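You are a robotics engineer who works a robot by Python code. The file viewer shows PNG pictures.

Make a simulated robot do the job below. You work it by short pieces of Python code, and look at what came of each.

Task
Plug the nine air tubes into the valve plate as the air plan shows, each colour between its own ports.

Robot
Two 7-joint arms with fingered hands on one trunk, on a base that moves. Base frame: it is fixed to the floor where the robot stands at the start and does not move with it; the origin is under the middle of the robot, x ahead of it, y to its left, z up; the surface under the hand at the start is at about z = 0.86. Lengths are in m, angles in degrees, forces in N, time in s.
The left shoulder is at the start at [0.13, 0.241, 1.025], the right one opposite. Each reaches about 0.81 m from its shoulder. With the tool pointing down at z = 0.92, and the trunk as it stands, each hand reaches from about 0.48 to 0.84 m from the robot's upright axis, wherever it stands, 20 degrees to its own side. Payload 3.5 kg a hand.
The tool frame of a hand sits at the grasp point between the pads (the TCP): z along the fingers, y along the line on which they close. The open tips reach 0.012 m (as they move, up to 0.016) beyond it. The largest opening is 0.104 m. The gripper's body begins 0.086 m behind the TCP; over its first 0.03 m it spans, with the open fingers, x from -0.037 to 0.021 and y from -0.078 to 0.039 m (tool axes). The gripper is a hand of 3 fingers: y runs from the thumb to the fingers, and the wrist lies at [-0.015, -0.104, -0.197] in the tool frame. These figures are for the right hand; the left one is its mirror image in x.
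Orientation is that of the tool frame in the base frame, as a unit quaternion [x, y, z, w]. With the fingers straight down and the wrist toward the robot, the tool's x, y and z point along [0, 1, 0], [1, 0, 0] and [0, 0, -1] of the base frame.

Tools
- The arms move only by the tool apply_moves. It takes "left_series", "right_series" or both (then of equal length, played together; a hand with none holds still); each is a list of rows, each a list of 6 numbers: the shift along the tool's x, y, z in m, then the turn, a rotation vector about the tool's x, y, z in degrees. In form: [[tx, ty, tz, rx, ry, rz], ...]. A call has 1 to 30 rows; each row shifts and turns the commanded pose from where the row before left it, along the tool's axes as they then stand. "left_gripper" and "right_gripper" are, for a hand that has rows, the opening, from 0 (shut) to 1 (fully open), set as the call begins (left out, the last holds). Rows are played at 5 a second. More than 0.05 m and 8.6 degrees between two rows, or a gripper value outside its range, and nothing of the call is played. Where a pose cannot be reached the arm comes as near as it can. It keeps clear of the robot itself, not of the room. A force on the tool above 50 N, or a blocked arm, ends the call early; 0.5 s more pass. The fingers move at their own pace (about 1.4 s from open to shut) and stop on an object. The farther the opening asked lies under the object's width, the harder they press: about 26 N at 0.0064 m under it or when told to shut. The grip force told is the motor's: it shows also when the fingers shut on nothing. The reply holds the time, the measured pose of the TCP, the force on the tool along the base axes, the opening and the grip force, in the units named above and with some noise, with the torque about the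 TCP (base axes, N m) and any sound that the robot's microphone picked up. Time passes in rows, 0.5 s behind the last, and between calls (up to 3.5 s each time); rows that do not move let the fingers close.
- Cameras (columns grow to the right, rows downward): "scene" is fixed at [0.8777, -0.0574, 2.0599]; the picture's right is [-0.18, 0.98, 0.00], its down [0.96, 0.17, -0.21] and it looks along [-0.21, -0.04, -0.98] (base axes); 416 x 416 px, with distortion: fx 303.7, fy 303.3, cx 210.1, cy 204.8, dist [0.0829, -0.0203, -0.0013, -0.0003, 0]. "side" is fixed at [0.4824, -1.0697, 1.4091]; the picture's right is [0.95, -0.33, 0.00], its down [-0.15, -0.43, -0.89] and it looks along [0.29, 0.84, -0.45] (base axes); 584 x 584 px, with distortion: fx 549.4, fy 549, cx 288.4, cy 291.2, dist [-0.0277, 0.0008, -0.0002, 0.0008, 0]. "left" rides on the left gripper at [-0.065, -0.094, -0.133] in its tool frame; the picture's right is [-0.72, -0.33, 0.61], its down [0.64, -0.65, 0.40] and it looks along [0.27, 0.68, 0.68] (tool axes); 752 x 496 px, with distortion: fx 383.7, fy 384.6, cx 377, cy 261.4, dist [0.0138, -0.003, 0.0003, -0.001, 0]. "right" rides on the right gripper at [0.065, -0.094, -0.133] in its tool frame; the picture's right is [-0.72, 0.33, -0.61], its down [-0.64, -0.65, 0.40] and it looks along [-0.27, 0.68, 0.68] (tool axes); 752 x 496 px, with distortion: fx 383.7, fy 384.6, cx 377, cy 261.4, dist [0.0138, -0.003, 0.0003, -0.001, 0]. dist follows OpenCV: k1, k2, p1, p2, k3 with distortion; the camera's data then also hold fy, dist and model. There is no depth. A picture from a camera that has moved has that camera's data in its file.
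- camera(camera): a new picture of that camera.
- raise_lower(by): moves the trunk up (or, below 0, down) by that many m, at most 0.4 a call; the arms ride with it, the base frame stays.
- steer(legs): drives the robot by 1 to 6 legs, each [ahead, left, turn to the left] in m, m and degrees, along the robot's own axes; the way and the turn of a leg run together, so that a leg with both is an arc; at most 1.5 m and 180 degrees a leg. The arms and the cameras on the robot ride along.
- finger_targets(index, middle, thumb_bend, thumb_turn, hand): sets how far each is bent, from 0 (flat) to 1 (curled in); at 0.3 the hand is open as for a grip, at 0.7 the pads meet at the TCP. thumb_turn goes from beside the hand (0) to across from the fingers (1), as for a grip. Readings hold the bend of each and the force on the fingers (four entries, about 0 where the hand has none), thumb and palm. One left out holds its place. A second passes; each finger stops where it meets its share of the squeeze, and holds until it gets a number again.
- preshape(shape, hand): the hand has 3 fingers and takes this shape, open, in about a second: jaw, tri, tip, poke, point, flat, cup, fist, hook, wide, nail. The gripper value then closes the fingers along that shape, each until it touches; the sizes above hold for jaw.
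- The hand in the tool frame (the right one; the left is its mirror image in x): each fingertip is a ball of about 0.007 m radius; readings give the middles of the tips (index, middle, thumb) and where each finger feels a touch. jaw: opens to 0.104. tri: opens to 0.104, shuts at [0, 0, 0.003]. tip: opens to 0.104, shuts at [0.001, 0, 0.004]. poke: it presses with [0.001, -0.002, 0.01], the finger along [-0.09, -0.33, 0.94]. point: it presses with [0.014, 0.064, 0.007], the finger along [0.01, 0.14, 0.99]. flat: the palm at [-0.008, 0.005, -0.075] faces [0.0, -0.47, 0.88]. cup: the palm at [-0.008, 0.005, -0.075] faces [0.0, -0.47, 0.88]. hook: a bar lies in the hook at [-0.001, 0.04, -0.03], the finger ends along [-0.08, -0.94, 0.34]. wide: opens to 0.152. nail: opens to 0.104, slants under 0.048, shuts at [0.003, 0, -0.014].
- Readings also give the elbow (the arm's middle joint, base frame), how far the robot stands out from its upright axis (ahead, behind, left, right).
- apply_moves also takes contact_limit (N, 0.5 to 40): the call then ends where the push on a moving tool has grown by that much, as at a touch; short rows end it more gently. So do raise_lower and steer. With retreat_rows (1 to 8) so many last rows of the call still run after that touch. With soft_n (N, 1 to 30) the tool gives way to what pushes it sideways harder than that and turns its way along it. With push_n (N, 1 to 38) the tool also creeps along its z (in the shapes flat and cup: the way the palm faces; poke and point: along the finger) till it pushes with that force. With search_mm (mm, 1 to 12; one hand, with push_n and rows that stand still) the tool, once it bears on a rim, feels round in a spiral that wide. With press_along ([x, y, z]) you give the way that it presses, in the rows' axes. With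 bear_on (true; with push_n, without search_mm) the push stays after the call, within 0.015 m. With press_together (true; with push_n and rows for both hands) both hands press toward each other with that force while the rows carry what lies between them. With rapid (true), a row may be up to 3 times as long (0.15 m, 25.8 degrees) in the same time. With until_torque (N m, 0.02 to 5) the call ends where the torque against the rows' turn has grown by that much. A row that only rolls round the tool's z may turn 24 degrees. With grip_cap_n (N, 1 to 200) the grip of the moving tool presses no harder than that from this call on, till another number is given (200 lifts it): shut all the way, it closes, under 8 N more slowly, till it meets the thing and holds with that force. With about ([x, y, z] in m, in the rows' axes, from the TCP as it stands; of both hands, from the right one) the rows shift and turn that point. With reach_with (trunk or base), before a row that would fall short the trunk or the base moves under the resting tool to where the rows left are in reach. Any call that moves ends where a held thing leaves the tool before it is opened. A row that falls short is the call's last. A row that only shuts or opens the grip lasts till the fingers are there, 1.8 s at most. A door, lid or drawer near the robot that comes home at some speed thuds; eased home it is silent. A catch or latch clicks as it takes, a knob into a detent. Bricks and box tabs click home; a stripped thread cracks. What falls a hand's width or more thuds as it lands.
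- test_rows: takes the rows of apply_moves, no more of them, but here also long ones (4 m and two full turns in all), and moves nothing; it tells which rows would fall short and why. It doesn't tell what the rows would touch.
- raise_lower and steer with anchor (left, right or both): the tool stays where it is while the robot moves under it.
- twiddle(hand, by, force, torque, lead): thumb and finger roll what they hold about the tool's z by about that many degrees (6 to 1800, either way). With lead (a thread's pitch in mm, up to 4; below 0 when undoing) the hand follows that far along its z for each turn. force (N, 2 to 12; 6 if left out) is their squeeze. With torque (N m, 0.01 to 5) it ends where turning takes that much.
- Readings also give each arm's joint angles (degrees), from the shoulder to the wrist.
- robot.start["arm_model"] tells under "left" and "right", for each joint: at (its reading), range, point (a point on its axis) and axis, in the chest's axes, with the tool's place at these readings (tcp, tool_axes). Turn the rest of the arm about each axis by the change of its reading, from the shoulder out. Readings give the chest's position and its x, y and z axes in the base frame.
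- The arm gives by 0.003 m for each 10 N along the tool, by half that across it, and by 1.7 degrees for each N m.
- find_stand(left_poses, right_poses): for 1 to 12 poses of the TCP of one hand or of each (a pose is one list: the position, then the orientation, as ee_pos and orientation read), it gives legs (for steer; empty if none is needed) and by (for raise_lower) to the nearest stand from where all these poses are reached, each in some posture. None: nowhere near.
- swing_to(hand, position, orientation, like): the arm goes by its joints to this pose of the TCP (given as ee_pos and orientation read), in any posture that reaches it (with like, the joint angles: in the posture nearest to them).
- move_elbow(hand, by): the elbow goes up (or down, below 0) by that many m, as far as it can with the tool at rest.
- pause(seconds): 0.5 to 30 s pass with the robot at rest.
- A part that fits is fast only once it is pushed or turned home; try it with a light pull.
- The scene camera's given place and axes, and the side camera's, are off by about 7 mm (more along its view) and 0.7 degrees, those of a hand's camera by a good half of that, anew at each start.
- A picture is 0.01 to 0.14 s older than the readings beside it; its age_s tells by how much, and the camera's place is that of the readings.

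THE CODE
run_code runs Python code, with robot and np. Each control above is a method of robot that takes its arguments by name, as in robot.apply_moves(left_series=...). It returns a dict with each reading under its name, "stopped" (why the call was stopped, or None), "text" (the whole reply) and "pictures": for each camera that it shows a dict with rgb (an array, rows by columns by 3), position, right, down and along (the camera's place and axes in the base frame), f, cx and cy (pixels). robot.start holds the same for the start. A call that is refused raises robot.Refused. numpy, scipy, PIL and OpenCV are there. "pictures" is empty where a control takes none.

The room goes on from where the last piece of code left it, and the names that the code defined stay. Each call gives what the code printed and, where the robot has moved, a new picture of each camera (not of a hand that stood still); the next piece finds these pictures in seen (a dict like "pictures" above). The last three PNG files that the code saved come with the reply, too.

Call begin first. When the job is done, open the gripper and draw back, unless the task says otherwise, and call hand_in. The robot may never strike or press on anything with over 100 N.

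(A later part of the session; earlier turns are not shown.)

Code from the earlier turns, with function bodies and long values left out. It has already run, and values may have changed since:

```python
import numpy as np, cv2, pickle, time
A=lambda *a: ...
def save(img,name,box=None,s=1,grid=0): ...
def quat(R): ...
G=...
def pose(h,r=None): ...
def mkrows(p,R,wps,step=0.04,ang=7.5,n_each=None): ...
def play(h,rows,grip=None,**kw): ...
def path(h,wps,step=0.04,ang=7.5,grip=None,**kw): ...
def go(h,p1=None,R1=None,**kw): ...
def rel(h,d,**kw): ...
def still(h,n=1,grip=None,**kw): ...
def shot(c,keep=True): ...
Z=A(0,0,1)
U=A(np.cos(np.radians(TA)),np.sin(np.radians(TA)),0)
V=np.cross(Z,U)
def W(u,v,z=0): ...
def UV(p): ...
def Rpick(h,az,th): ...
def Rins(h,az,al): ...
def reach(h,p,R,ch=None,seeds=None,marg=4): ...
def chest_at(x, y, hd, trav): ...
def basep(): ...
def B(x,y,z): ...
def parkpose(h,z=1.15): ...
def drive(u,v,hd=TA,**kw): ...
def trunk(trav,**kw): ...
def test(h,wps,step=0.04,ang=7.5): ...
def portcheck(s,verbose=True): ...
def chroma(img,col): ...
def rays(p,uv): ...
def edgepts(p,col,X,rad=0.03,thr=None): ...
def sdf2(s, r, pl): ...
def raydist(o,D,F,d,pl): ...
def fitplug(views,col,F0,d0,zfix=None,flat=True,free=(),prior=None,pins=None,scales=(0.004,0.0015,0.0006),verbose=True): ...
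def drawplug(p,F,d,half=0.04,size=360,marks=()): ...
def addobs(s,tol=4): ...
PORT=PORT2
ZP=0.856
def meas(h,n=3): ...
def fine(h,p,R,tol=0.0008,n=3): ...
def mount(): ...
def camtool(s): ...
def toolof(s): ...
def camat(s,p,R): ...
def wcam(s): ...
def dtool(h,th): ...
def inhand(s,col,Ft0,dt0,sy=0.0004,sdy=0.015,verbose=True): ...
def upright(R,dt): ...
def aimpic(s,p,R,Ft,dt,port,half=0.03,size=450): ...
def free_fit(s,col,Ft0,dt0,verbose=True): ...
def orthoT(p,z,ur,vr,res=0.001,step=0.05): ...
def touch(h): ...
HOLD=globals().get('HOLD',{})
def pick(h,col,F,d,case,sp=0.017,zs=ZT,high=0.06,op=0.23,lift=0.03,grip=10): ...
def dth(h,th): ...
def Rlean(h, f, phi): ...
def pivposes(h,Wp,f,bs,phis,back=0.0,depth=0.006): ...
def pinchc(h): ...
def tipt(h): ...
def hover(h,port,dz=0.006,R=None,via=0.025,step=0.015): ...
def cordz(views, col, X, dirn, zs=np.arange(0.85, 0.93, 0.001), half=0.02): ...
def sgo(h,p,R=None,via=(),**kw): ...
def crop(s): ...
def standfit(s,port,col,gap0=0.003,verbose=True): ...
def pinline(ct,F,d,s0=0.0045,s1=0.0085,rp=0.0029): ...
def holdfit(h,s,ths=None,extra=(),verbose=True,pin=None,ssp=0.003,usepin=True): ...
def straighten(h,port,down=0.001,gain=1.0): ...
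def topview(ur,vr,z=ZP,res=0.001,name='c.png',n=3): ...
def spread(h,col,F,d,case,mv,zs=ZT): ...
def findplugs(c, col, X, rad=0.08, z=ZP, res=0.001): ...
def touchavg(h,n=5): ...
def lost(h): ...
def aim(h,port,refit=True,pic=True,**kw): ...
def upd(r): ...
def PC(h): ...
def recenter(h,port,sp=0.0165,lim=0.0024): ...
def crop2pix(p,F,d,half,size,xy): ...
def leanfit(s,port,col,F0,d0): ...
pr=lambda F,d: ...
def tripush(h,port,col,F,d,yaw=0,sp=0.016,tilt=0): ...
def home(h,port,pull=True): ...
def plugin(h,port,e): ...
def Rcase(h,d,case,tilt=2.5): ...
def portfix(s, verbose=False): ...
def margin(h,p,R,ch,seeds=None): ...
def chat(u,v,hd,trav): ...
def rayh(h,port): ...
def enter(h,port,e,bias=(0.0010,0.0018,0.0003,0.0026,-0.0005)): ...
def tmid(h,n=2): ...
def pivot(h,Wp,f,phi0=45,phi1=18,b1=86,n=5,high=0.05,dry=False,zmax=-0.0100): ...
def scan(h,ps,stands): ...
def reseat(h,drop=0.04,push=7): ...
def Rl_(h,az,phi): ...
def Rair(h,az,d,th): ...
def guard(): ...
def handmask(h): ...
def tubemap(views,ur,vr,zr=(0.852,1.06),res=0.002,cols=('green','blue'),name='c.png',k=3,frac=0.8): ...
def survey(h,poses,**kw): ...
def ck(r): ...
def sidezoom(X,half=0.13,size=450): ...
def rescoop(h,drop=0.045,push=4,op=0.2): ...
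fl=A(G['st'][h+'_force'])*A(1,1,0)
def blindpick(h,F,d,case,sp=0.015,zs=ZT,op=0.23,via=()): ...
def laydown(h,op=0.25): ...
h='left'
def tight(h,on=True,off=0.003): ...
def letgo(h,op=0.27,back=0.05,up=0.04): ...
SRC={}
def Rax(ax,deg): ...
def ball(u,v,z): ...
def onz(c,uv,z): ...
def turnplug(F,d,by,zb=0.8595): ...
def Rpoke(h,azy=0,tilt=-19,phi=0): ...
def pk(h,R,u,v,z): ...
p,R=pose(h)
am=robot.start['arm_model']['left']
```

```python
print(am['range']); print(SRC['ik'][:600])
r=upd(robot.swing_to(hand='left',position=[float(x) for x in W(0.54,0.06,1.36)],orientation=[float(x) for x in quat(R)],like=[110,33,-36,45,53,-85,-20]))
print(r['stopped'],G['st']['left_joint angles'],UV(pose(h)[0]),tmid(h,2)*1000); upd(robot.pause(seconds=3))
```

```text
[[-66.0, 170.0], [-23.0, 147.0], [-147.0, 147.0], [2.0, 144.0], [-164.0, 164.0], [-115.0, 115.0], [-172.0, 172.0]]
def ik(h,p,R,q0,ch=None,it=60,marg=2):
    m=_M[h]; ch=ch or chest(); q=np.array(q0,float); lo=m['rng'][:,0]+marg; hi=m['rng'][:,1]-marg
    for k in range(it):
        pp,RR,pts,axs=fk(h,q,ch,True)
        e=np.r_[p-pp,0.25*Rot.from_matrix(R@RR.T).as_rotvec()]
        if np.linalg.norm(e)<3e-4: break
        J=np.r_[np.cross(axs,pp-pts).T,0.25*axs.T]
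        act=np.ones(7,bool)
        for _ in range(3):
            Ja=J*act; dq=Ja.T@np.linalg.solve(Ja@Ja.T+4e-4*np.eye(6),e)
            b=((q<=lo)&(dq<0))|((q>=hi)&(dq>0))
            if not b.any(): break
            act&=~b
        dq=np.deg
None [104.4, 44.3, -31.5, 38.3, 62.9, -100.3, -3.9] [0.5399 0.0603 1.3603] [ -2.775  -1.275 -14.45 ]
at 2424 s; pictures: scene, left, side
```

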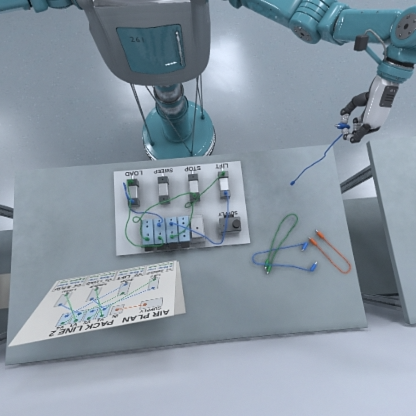

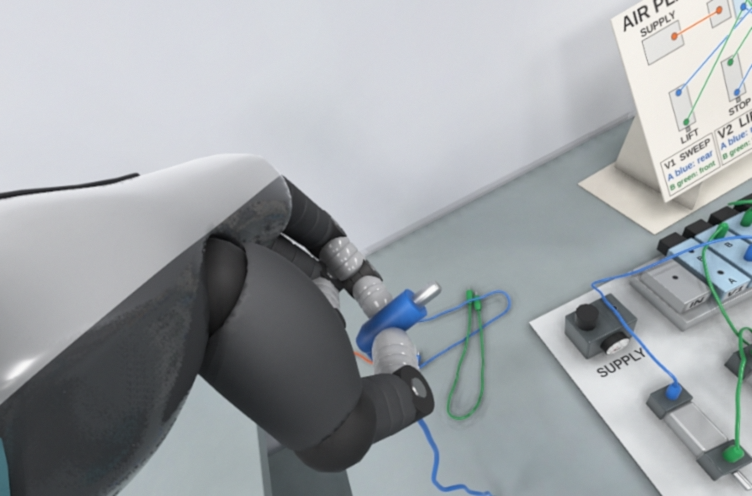

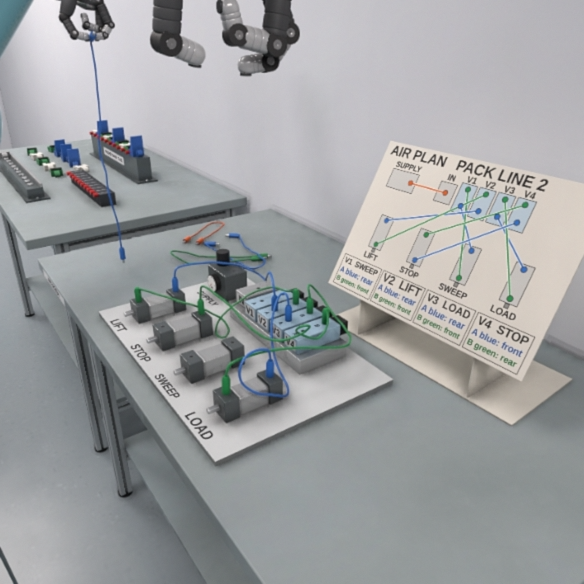

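```python
ck(sgo(h,W(0.54,0.06,1.325),step=0.008))
ck(sgo(h,W(0.615,0.0,1.285),Rl_(h,-90,-10),step=0.01,ang=3)); upd(robot.raise_lower(by=-0.03)); print(UV(pose(h)[0]))
ck(sgo(h,W(0.58,-0.10,1.235),Rl_(h,-90,0),step=0.012,ang=3)); upd(robot.raise_lower(by=-0.04)); print(UV(pose(h)[0]))
ck(sgo(h,W(0.53,-0.20,1.14),Rl_(h,-90,15),step=0.012,ang=3)); upd(robot.raise_lower(by=-0.04)); ck(sgo(h,W(0.49,-0.265,1.02),Rl_(h,-90,35),step=0.012,ang=3))
print(tmid(h,2)*1000,G['st']['trunk travel left (down, up)']); topview((0.38,0.80),(-0.45,0.27),res=0.0007); pivot(h,PORT['STOPf']+V*0.020,-V,dry=True)
```

```text
[ 0.6147 -0.0006  1.2537]
[ 0.5803 -0.0995  1.1958]
[ -3.125  -1.875 -14.45 ] [-0.29, 0.465]
at 2441 s; pictures: scene, right, left, side, c.png
```

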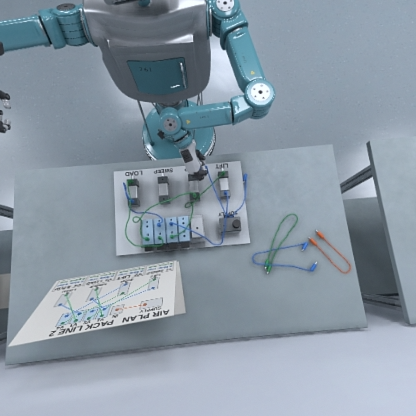

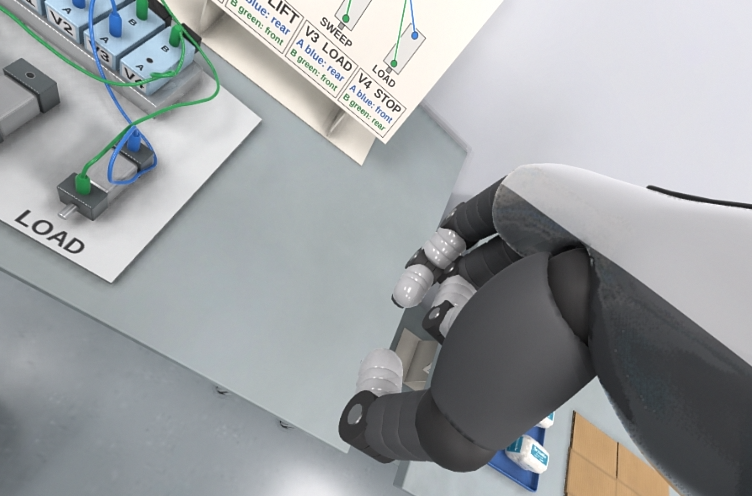

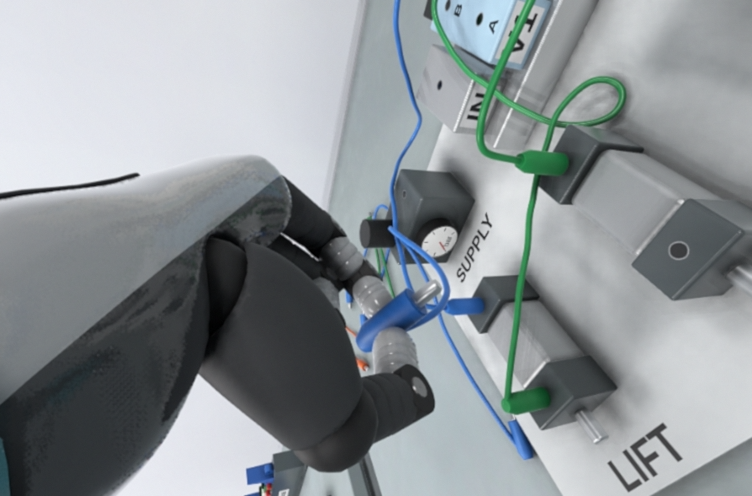

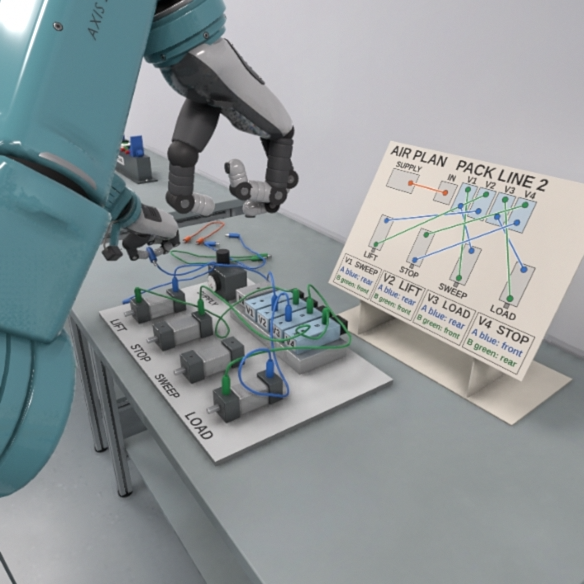

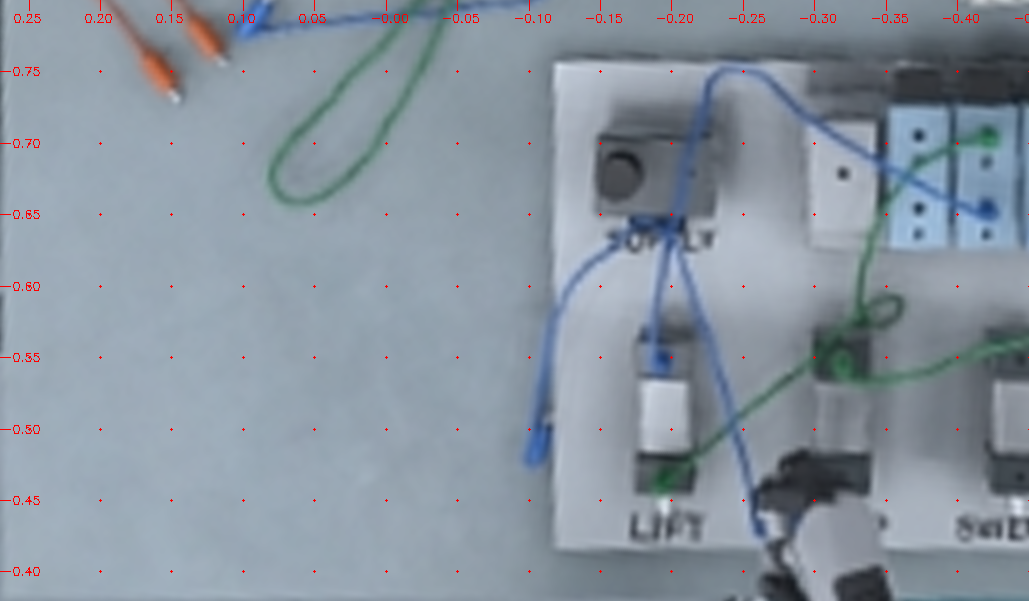

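```python
pivot(h,PORT['STOPf']+V*0.020,-V); topview((0.38,0.80),(-0.45,0.1),res=0.0007)
```

```text
pivot 3:x2.8,z-14.7,g8 16:x2.4,z-14.4,g10 29:x2.1,z-14.1,g10 42:x3.0,z-13.8,g10 55:x3.5,z-13.2,g8 68:x2.8,z-12.3,g9 free z-13.5
  hold d [-0.57 -0.05  0.82] th 55.2 sp 15.5 off [ 0.1 -0.2  0. ] tip [-18.6  -3.7   8.1] score 146 pin 9.1/0.20*
at 2456 s; pictures: scene, left, side, b.png, c.png
```

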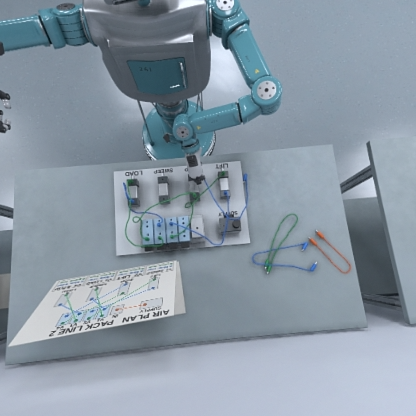

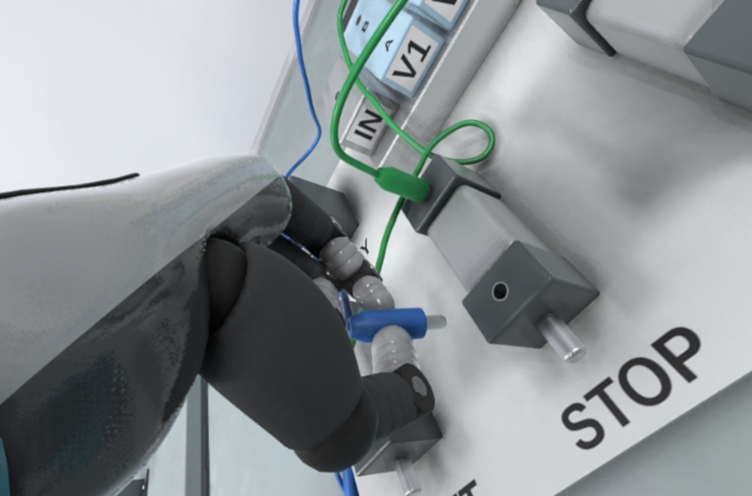

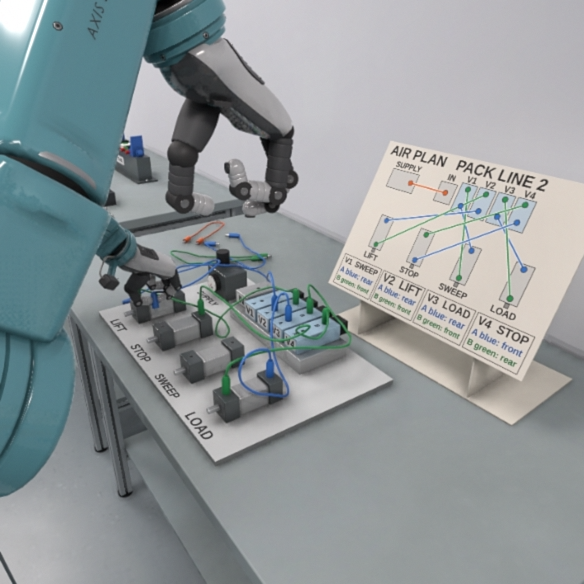

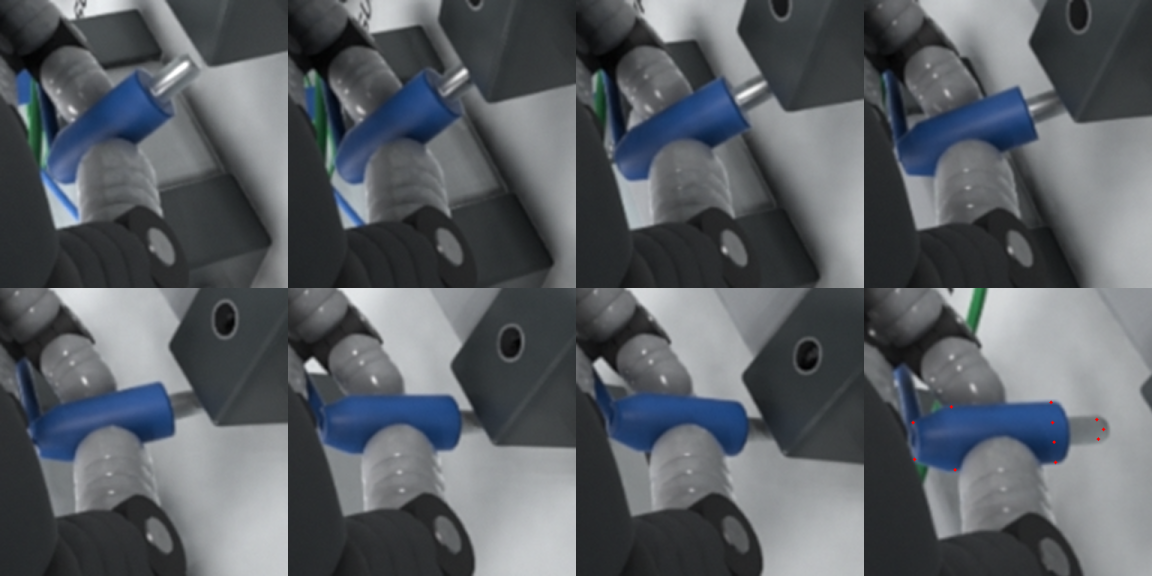

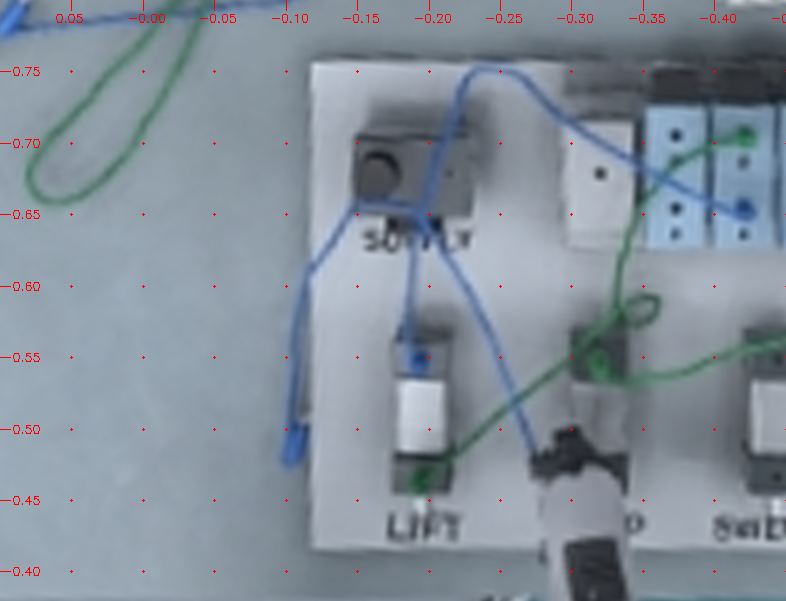

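```python
hover(h,'STOPf',dz=0.010,via=0.02); e=aim(h,'STOPf'); e=enter(h,'STOPf',e)
```

```text
tip-port [ 1.8  1.1 11.1] lean [2.4 1.7] th 57 sp 15.9 off 0.3 ports 3 True Fz -0.2
  tip-port [ 0.3 -0.3  8. ] lean [2.2 1.1] th 57 sp 15.8 off 0.3 ports 4 True Fz 0.2
  tip-port [0.6 0.2 2.2] lean [2.8 1.8] th 57 sp 16.3 off 0.3 ports 4 True Fz 0.0
  tip-port [0.8 1.4 1.1] lean [2.2 1.1] th 56 sp 16.3 off 0.2 ports 4 True Fz 0.0
  (touch)
  tip-port [ 0.7  0.1 -1.5] lean [1.8 0.9] th 56 sp 16.0 off 0.3 ports 3 False Fz 0.5
  (touch)
  tip-port [ 1.7  1.3 -4. ] lean [ 3.3 -0.3] th 55 sp 16.3 off 0.3 ports 3 False Fz 0.6
  tip-port [ 2.1  1.8 -3.8] lean [3.2 1.4] th 57 sp 15.5 off 0.2 ports 3 False Fz 3.0
  w 0.0066 ff [8.8, 0.0, 0.0, 0.1, 10.9] F [-1.4, -0.8, 4.5] tips [[-2.6, 8.9, -14.1], [-1.8, -12.8, -15.7]] touch [[-2.9, 5.3, -12.3], None, [-4.4, -7.0, -11.6]]
  tip-port [ 3.1  2.5 -4.4] lean [2.7 1.6] th 57 sp 15.4 off 0.2 ports 3 False Fz 4.5
  tip-port [ 2.2  2.3 -5.6] lean [2.  3.2] th 59 sp 15.0 off 0.2 ports 2 False Fz 5.4
  w 0.0069 ff [9.7, 0.0, 0.0, 0.0, 14.2] F [-3.0, -2.2, 8.2] tips [[-2.6, 8.9, -14.1], [-1.8, -12.8, -15.7]] touch [[-2.3, 4.9, -13.3], None, [-4.0, -8.1, -10.9]]
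  tip-port [ 2.6  2.7 -5.6] lean [2.1 3. ] th 59 sp 14.6 off 0.2 ports 3 False Fz 8.2
  w 0.0069 ff [9.7, 0.0, 0.0, 0.0, 14.2] F [-3.0, -2.2, 8.2] tips [[-2.6, 8.9, -14.1], [-1.8, -12.8, -15.7]] touch [[-2.3, 4.9, -13.3], None, [-4.0, -8.1, -10.9]]
at 2473 s; pictures: scene, left, side, a.png
```

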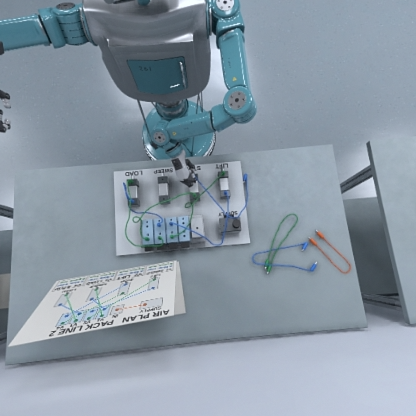

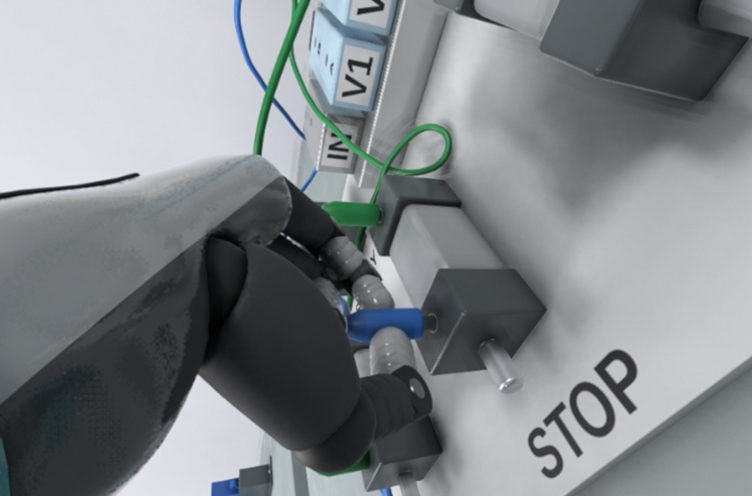

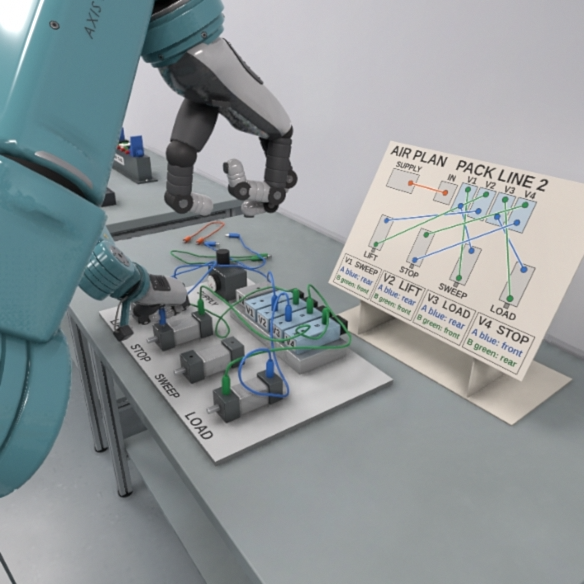

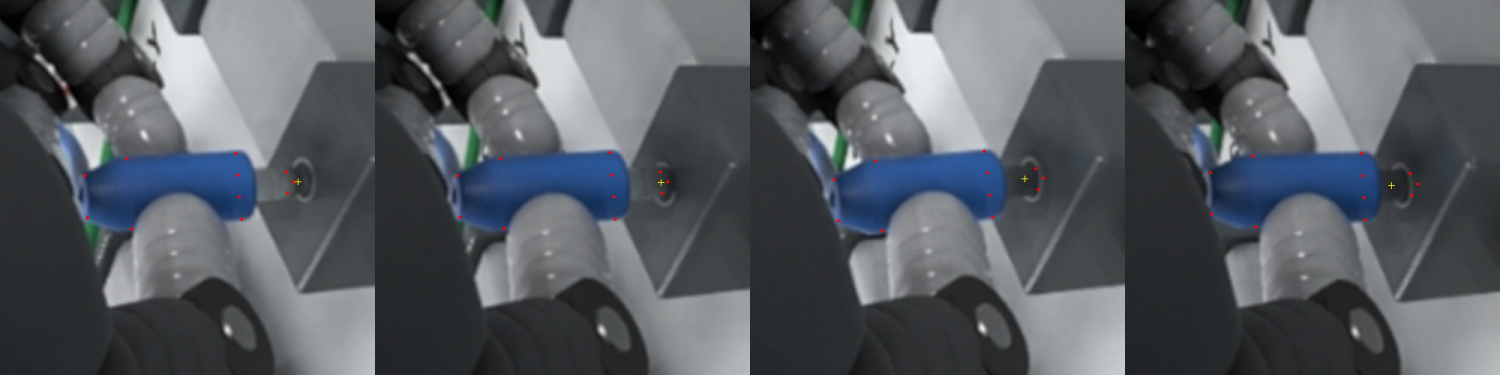

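```python
fl=A(G['st'][h+'_force'])*A(1,1,0); rel(h,fl*0.00012,step=0.002); home(h,'STOPf')
```

```text
F[-4.2, -1.3, 10.8] gap 6.0 lean [4. 5.] sp 14.7 off 0.4
  F[-4.4, -2.1, 13.4] gap 5.5 lean [4. 5.] sp 14.4 off 0.4
  F[-3.1, -1.9, 16.6] gap 5.1 lean [5. 2.] sp 13.7 off 0.6
  F[-2.8, -2.7, 19.2] gap 5.1 lean [5. 2.] sp 13.0 off 0.5
Traceback (most recent call last):
  File "code236", line 1, in <module>
    fl=A(G['st'][h+'_force'])*A(1,1,0); rel(h,fl*0.00012,step=0.002); home(h,'STOPf')
                                                                      ~~~~^^^^^^^^^^^
RuntimeError: no snap
at 2480 s; pictures: scene, left, side, b.png
```

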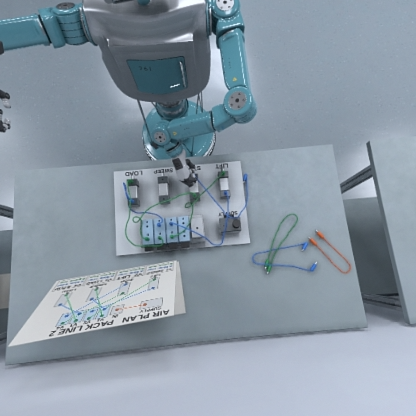

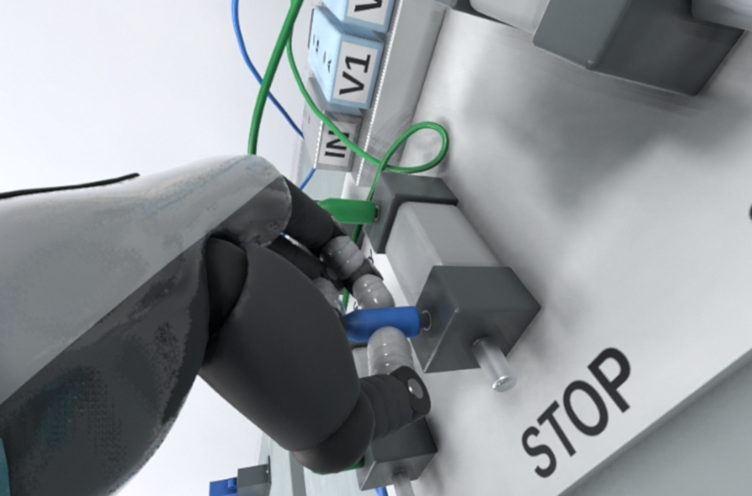

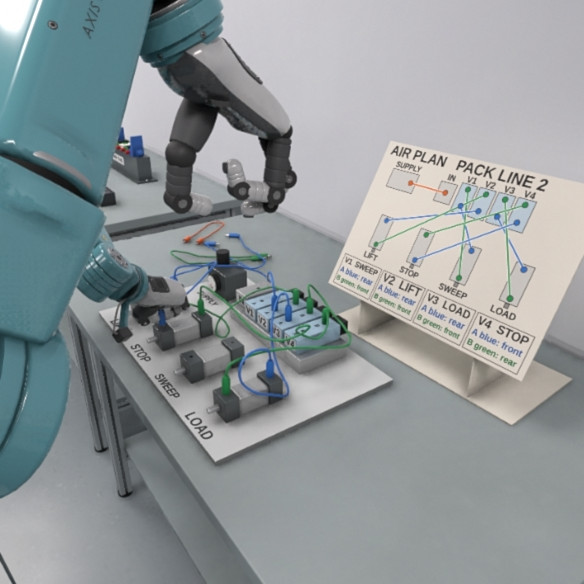

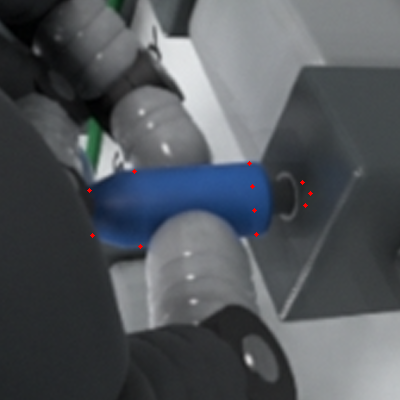

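```python
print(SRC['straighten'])
for i in range(3):
    r=rel(h,Z*0.0018,step=0.002); r=still(h,2); print(r[h+'_force'])
    if r[h+'_force'][2]<4: break
s=shot(h); F,d,c,pp,RR=standfit(s,'STOPf','blue',0.005); save(drawplug(c,F,d,0.03,500),'a.png'); touch(h); e=aim(h,'STOPf',pic=False)
```

```text
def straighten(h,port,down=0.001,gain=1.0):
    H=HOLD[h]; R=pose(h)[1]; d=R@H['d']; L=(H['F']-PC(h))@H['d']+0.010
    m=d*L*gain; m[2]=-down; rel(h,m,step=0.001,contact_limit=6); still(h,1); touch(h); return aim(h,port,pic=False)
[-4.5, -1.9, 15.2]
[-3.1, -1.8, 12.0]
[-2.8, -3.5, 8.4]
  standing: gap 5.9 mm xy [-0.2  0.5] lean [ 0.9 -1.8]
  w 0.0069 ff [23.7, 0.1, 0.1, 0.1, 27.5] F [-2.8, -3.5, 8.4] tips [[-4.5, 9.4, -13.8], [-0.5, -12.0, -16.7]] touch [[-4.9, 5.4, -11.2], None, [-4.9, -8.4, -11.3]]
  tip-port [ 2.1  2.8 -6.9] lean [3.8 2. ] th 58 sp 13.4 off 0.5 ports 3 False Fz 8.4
at 2482 s; pictures: scene, side, a.png
```

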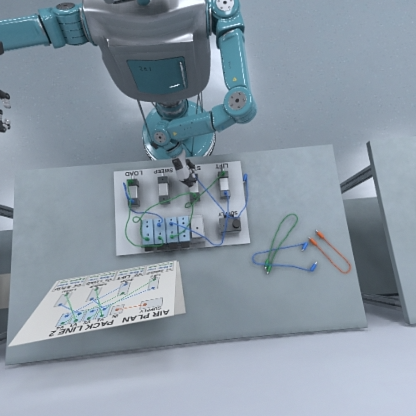

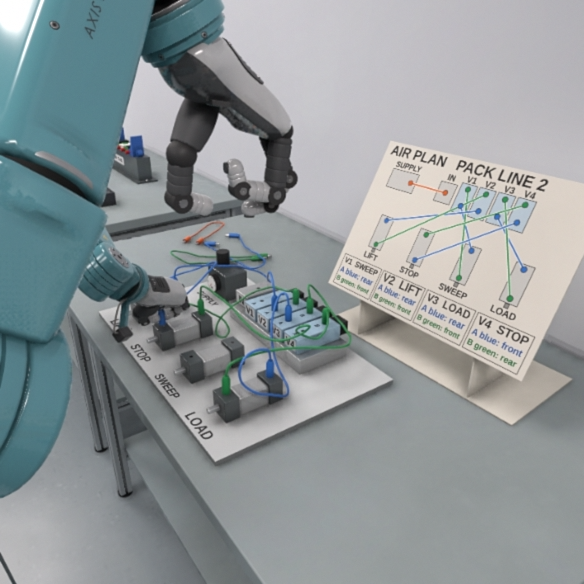

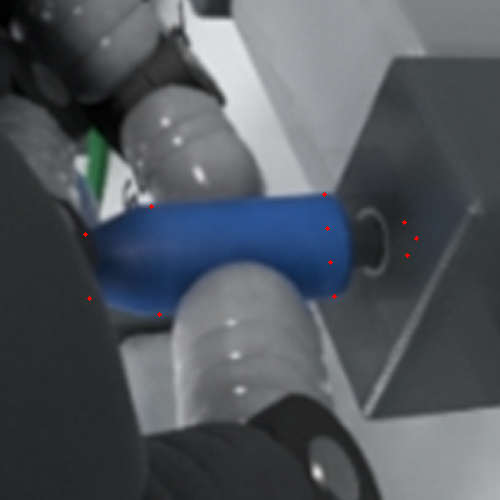

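```python
open('lib33.py','w').write('''
def mforce(h,n=3):
    r=still(h,n); return A(r[h+'_mean force']) if (h+'_mean force') in r else A(r[h+'_force']), 'snap' in r['text']
def home2(h,port,pull=True,fmax=20):
    H=HOLD[h]; snap=False; still(h,3,grip=0.0,grip_cap_n=200); log=[]; sp0=None; f,_=mforce(h); tot=np.zeros(3); nl=0
    for i in range(22):
        fl=f*A(1,1,0); m=np.clip(fl*0.00022,-0.0009,0.0009) if np.linalg.norm(fl)>1.0 else np.zeros(3)
        if np.linalg.norm(tot+m)>0.005: m[:]=0
        tot+=m
        if np.linalg.norm(fl)<2.5 or nl>=2: m[2]=-0.0016; nl=0
        else: nl+=1
        r=rel(h,m,step=0.001); sn='snap' in r['text']; f,s2=mforce(h); snap|=sn or s2
        if lost(h): print(log); raise RuntimeError('lost')
        s=shot(h); F,d=holdfit(h,s,ths=[H['th']-4,H['th']+4],verbose=False,usepin=False); pp,RR,o=portfix(s)
        dw=RR@d; gap=(pp+RR@F-PORT[port])[2]; sp=(F-PC(h))@d; H['sp']=sp; sp0=sp0 or sp
        log.append('F%s gap %.1f lean %s sp %.1f tot %s'%(UV(f).round(1),gap*1000,np.degrees(UV(dw)[:2]).round(0),sp*1000,(UV(tot)[:2]*1000).round(1)))
        if (snap and (f[2]>11 or gap<0.0005)) or f[2]>fmax or sp<0.0105 or sp<sp0-0.004: break
    print('  '+'\\n  '.join(log[-10:])); save(drawplug(camtool(s),F,d,0.035,400),'b.png')
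    G.setdefault('snapped',{})[port]=snap
    if not snap: raise RuntimeError('no snap')
    p,R=pose(h); play(h,mkrows(p,R,[(p+A(0,0,f[2]*0.0004),R)],0.002))
    if pull:
        for i in range(9):
            r=rel(h,(0,0,0.0012),step=0.0015); r=still(h,2)
            if r[h+'_force'][2]<-2.3: break
        s=shot(h); print('  pull',r[h+'_force'],end=''); standfit(s,port,H['col'],0.0)
''')
exec(open('lib33.py').read()); home2(h,'STOPf')
```

```text
>> heard: snap
  F[-1.5 -1.9  8.7] gap 5.2 lean [5. 2.] sp 13.5 tot [-0.8 -0.7]
  F[ 0.4 -0.4 10.9] gap 5.0 lean [4. 2.] sp 13.4 tot [-1.2 -1.1]
  F[ 0.3  0.5 15.2] gap 4.8 lean [5. 3.] sp 13.2 tot [-1.2 -1.1]
  F[-2.9 -0.7 16.9] gap 4.4 lean [4. 3.] sp 12.9 tot [-1.2 -1.1]
  F[-1.  -0.6 17. ] gap 4.4 lean [4. 3.] sp 12.8 tot [-1.8 -1.3]
  F[-0.7 -1.7 13.4] gap 2.0 lean [4. 2.] sp 12.7 tot [-2.  -1.4]
  F[-0.  -0.4 14.2] gap 0.5 lean [4. 2.] sp 12.7 tot [-2.2 -1.8]
  pull [3.3, -2.0, -3.1]  standing: gap 0.5 mm xy [0.1 0.1] lean [ 1.9 -1.8]
at 2496 s; pictures: scene, left, side, b.png
```

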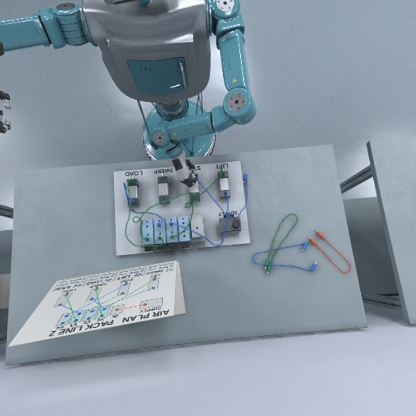

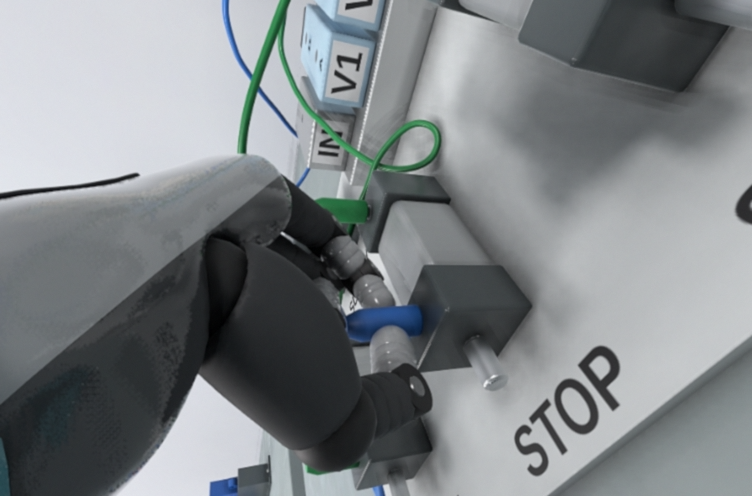

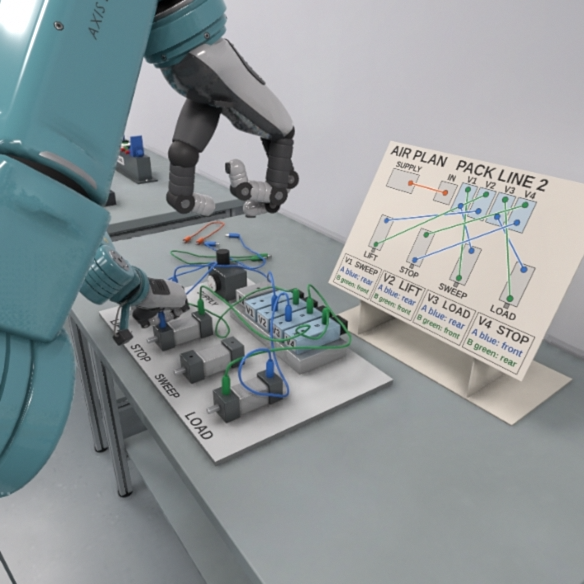

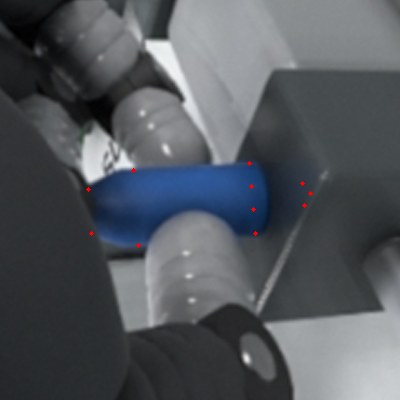

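```python
letgo(h); s=shot(h); standfit(s,'STOPf','blue',0.0); save(s['rgb'],'b.png')
ck(rel(h,Z*0.05,step=0.015,contact_limit=2.5))
sgo(h,W(0.50,-0.20,1.06),Rl_(h,-90,0)); sgo(h,W(0.52,-0.04,0.99),Rl_(h,-90,-5)); still(h,1); s=shot(h); L=findplugs(wcam(s),'blue',W(0.49,-0.105,ZP),0.04); topview((0.38,0.80),(-0.45,0.1),res=0.0007)
```

```text
w 0.0283 ff [0.0, 0.0, 0.0, 0.0, 0.1] F [0.4, -0.4, 0.2] tips [[-2.1, 20.8, -14.5], [-1.8, -22.4, -14.7]] touch None
  standing: gap 0.4 mm xy [-0.  -0.1] lean [-2.2 -2.6]
  off target left 0.0047 0.2
  plug blue [ 0.5035 -0.1126] az rel -21 score 124
at 2510 s; pictures: scene, left, side, b.png, c.png
```

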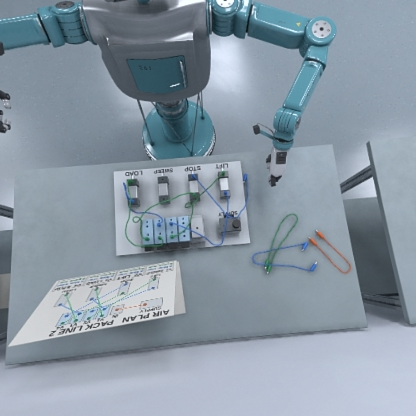

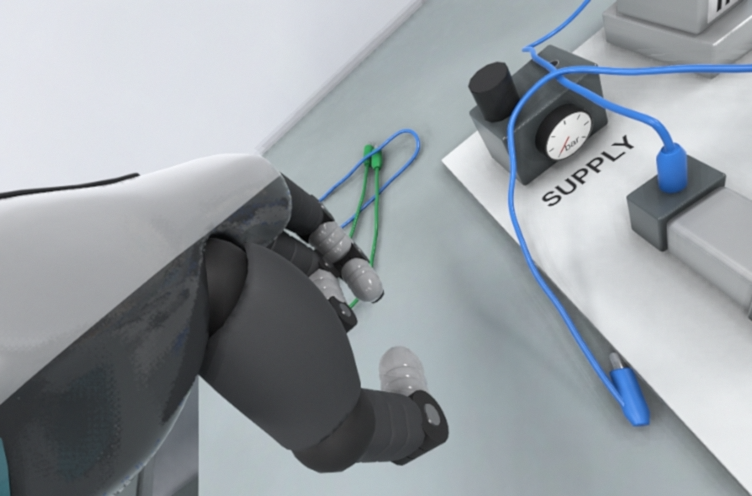

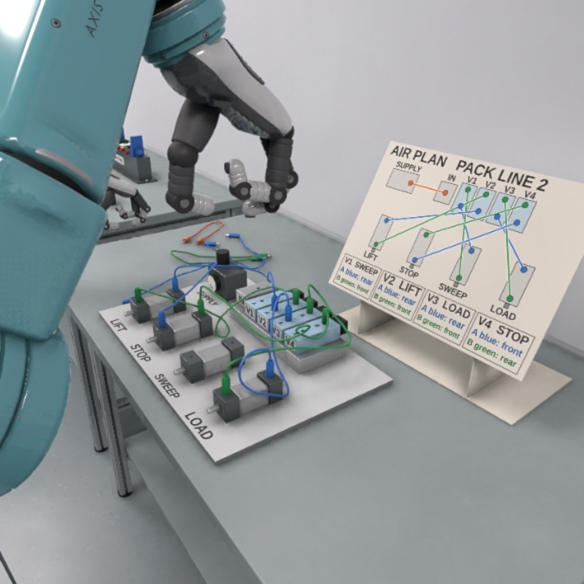

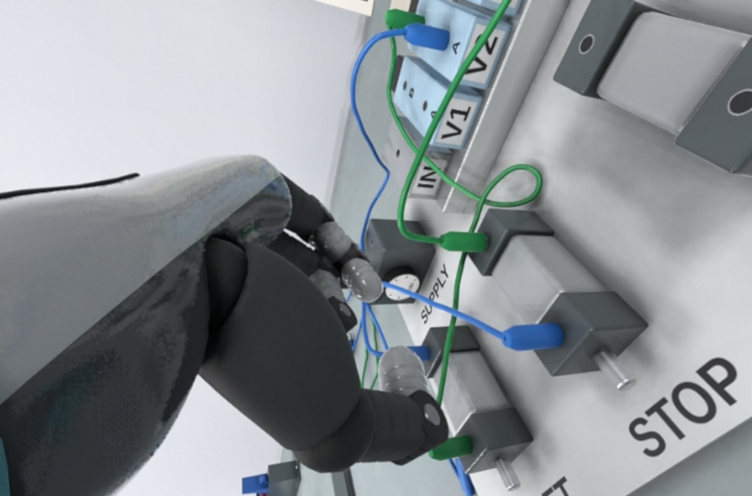

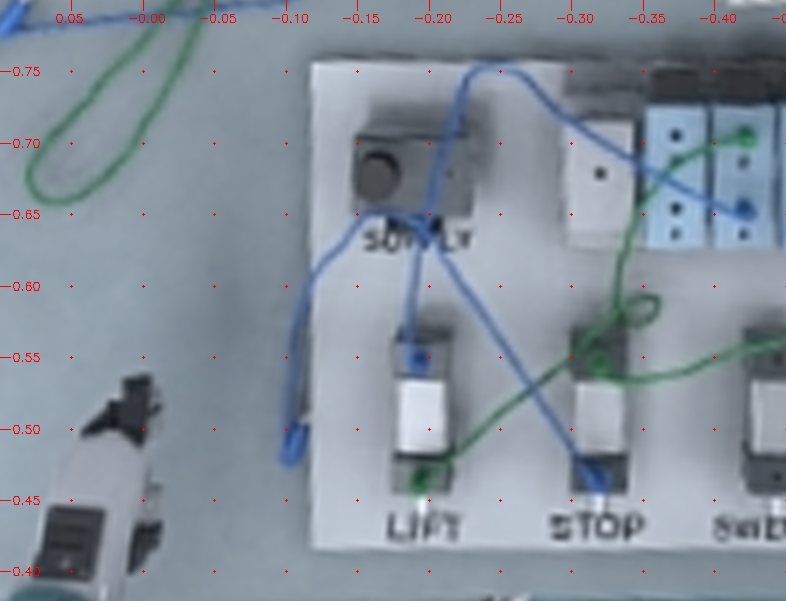

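```python
upd(robot.preshape(shape='poke',hand=h)); R=Rl_(h,-72,6); tipo=R@A(-0.001,-0.002,0.003)
sgo(h,ball(0.452,-0.104,0.90),R); r=go(h,ball(0.452,-0.104,0.855),R,step=0.005,contact_limit=2); print((pose(h)[0]+tipo)[2]); rel(h,Z*0.001); zb=(pose(h)[0]+tipo)[2]
r=rel(h,-V*0.014,step=0.002,contact_limit=1.8); b=UV(pose(h)[0]+tipo); print(b); rel(h,V*0.001)
wp=[(ball(0.481,b[1]+0.001,0.8595),R)]+[(ball(0.516+0.035*np.cos(np.radians(t)),-0.115+0.035*np.sin(np.radians(t)),0.8595),R) for t in (165,150,135,120,105)]
r=path(h,wp,step=0.004,contact_limit=2.5); print(r['stopped'],UV(pose(h)[0]+tipo))
rel(h,-U*0.008,step=0.004); ck(rel(h,Z*0.05-U*0.015+V*0.02,step=0.012,contact_limit=2.5)); s=shot(h); L=findplugs(wcam(s),'blue',W(0.51,-0.095,ZP),0.05); topview((0.38,0.80),(-0.45,0.1),res=0.0007)
```

```text
(touch)
0.8588119058506275
  (touch)
[ 0.4504 -0.1128  0.8598]
None [ 0.5093 -0.0804  0.8595]
  plug blue [ 0.5293 -0.0799] az rel -45 score 89
at 2526 s; pictures: scene, left, side, c.png
```

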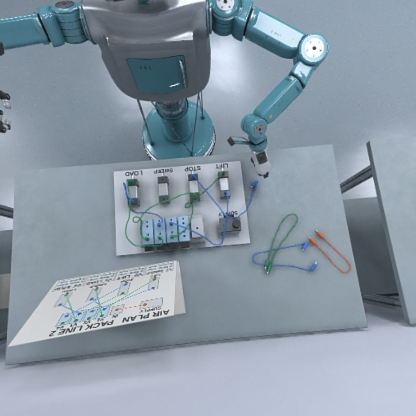

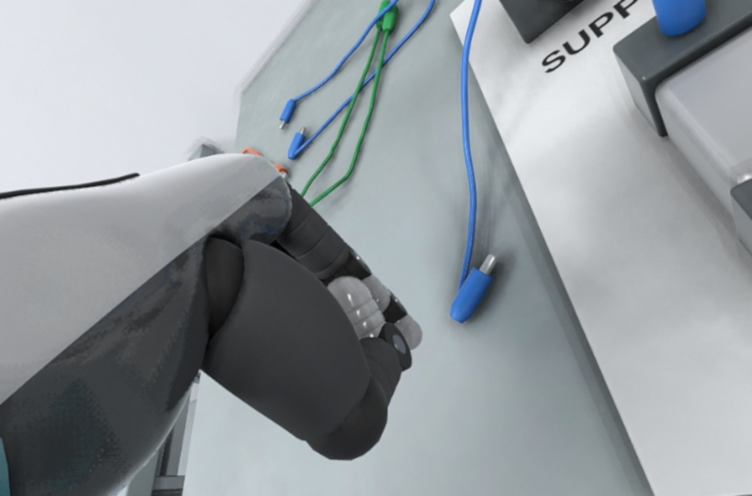

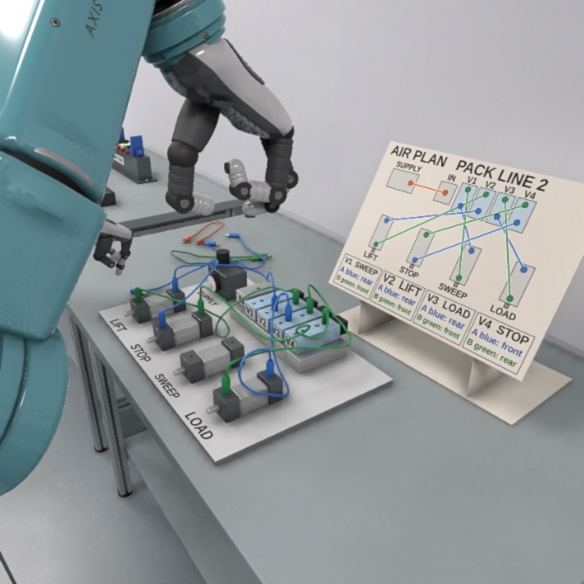

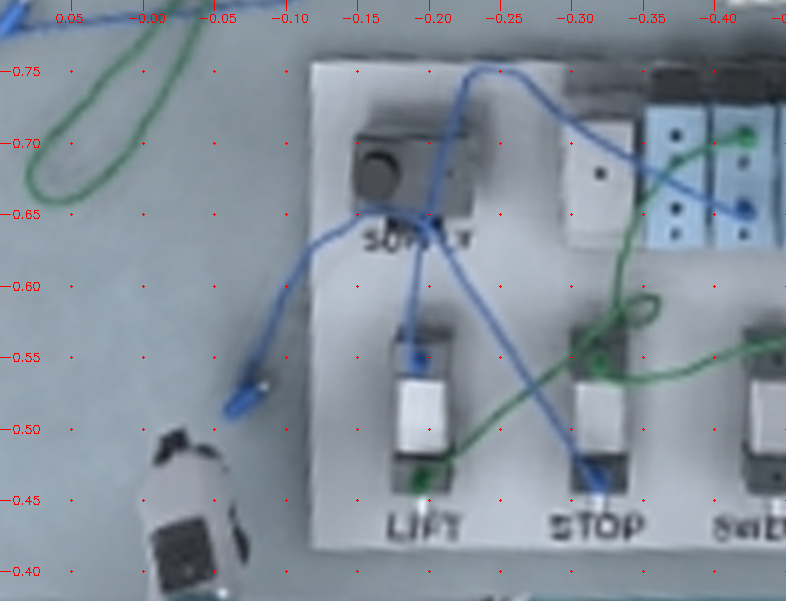

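```python
F,d=L[0]; rear=UV(F-d*0.029)
def arcp(t,rr): return ball(rear[0]+rr*np.cos(np.radians(t)),rear[1]+rr*np.sin(np.radians(t)),0.8592)
ck(go(h,arcp(-38,0.058)+Z*0.03,R,step=0.012,contact_limit=2.5)); r=go(h,arcp(-38,0.058),R,step=0.004,contact_limit=2); print(r['stopped'])
wp=[(arcp(-30,0.044),R),(arcp(-30,0.038),R)]+[(arcp(t,rr),R) for t,rr in [(-45,0.036),(-60,0.034),(-75,0.033),(-90,0.032),(-110,0.032),(-130,0.032),(-150,0.032)]]
r=path(h,wp,step=0.004,contact_limit=2.5); print(r['stopped'],UV(pose(h)[0]+tipo))
rel(h,-V*0.005,step=0.004); ck(rel(h,Z*0.03,step=0.012,contact_limit=2.5)); ck(go(h,ball(0.49,-0.03,0.92),R,step=0.015,contact_limit=2.5)); s=shot(h); L=findplugs(wcam(s),'blue',W(0.50,-0.07,ZP),0.05); topview((0.38,0.80),(-0.45,0.1),res=0.0007)
```

```text
None
None [ 0.4814 -0.0749  0.859 ]
  plug blue [ 0.5158 -0.0724] az rel -74 score 132
at 2543 s; pictures: scene, left, side, c.png
```

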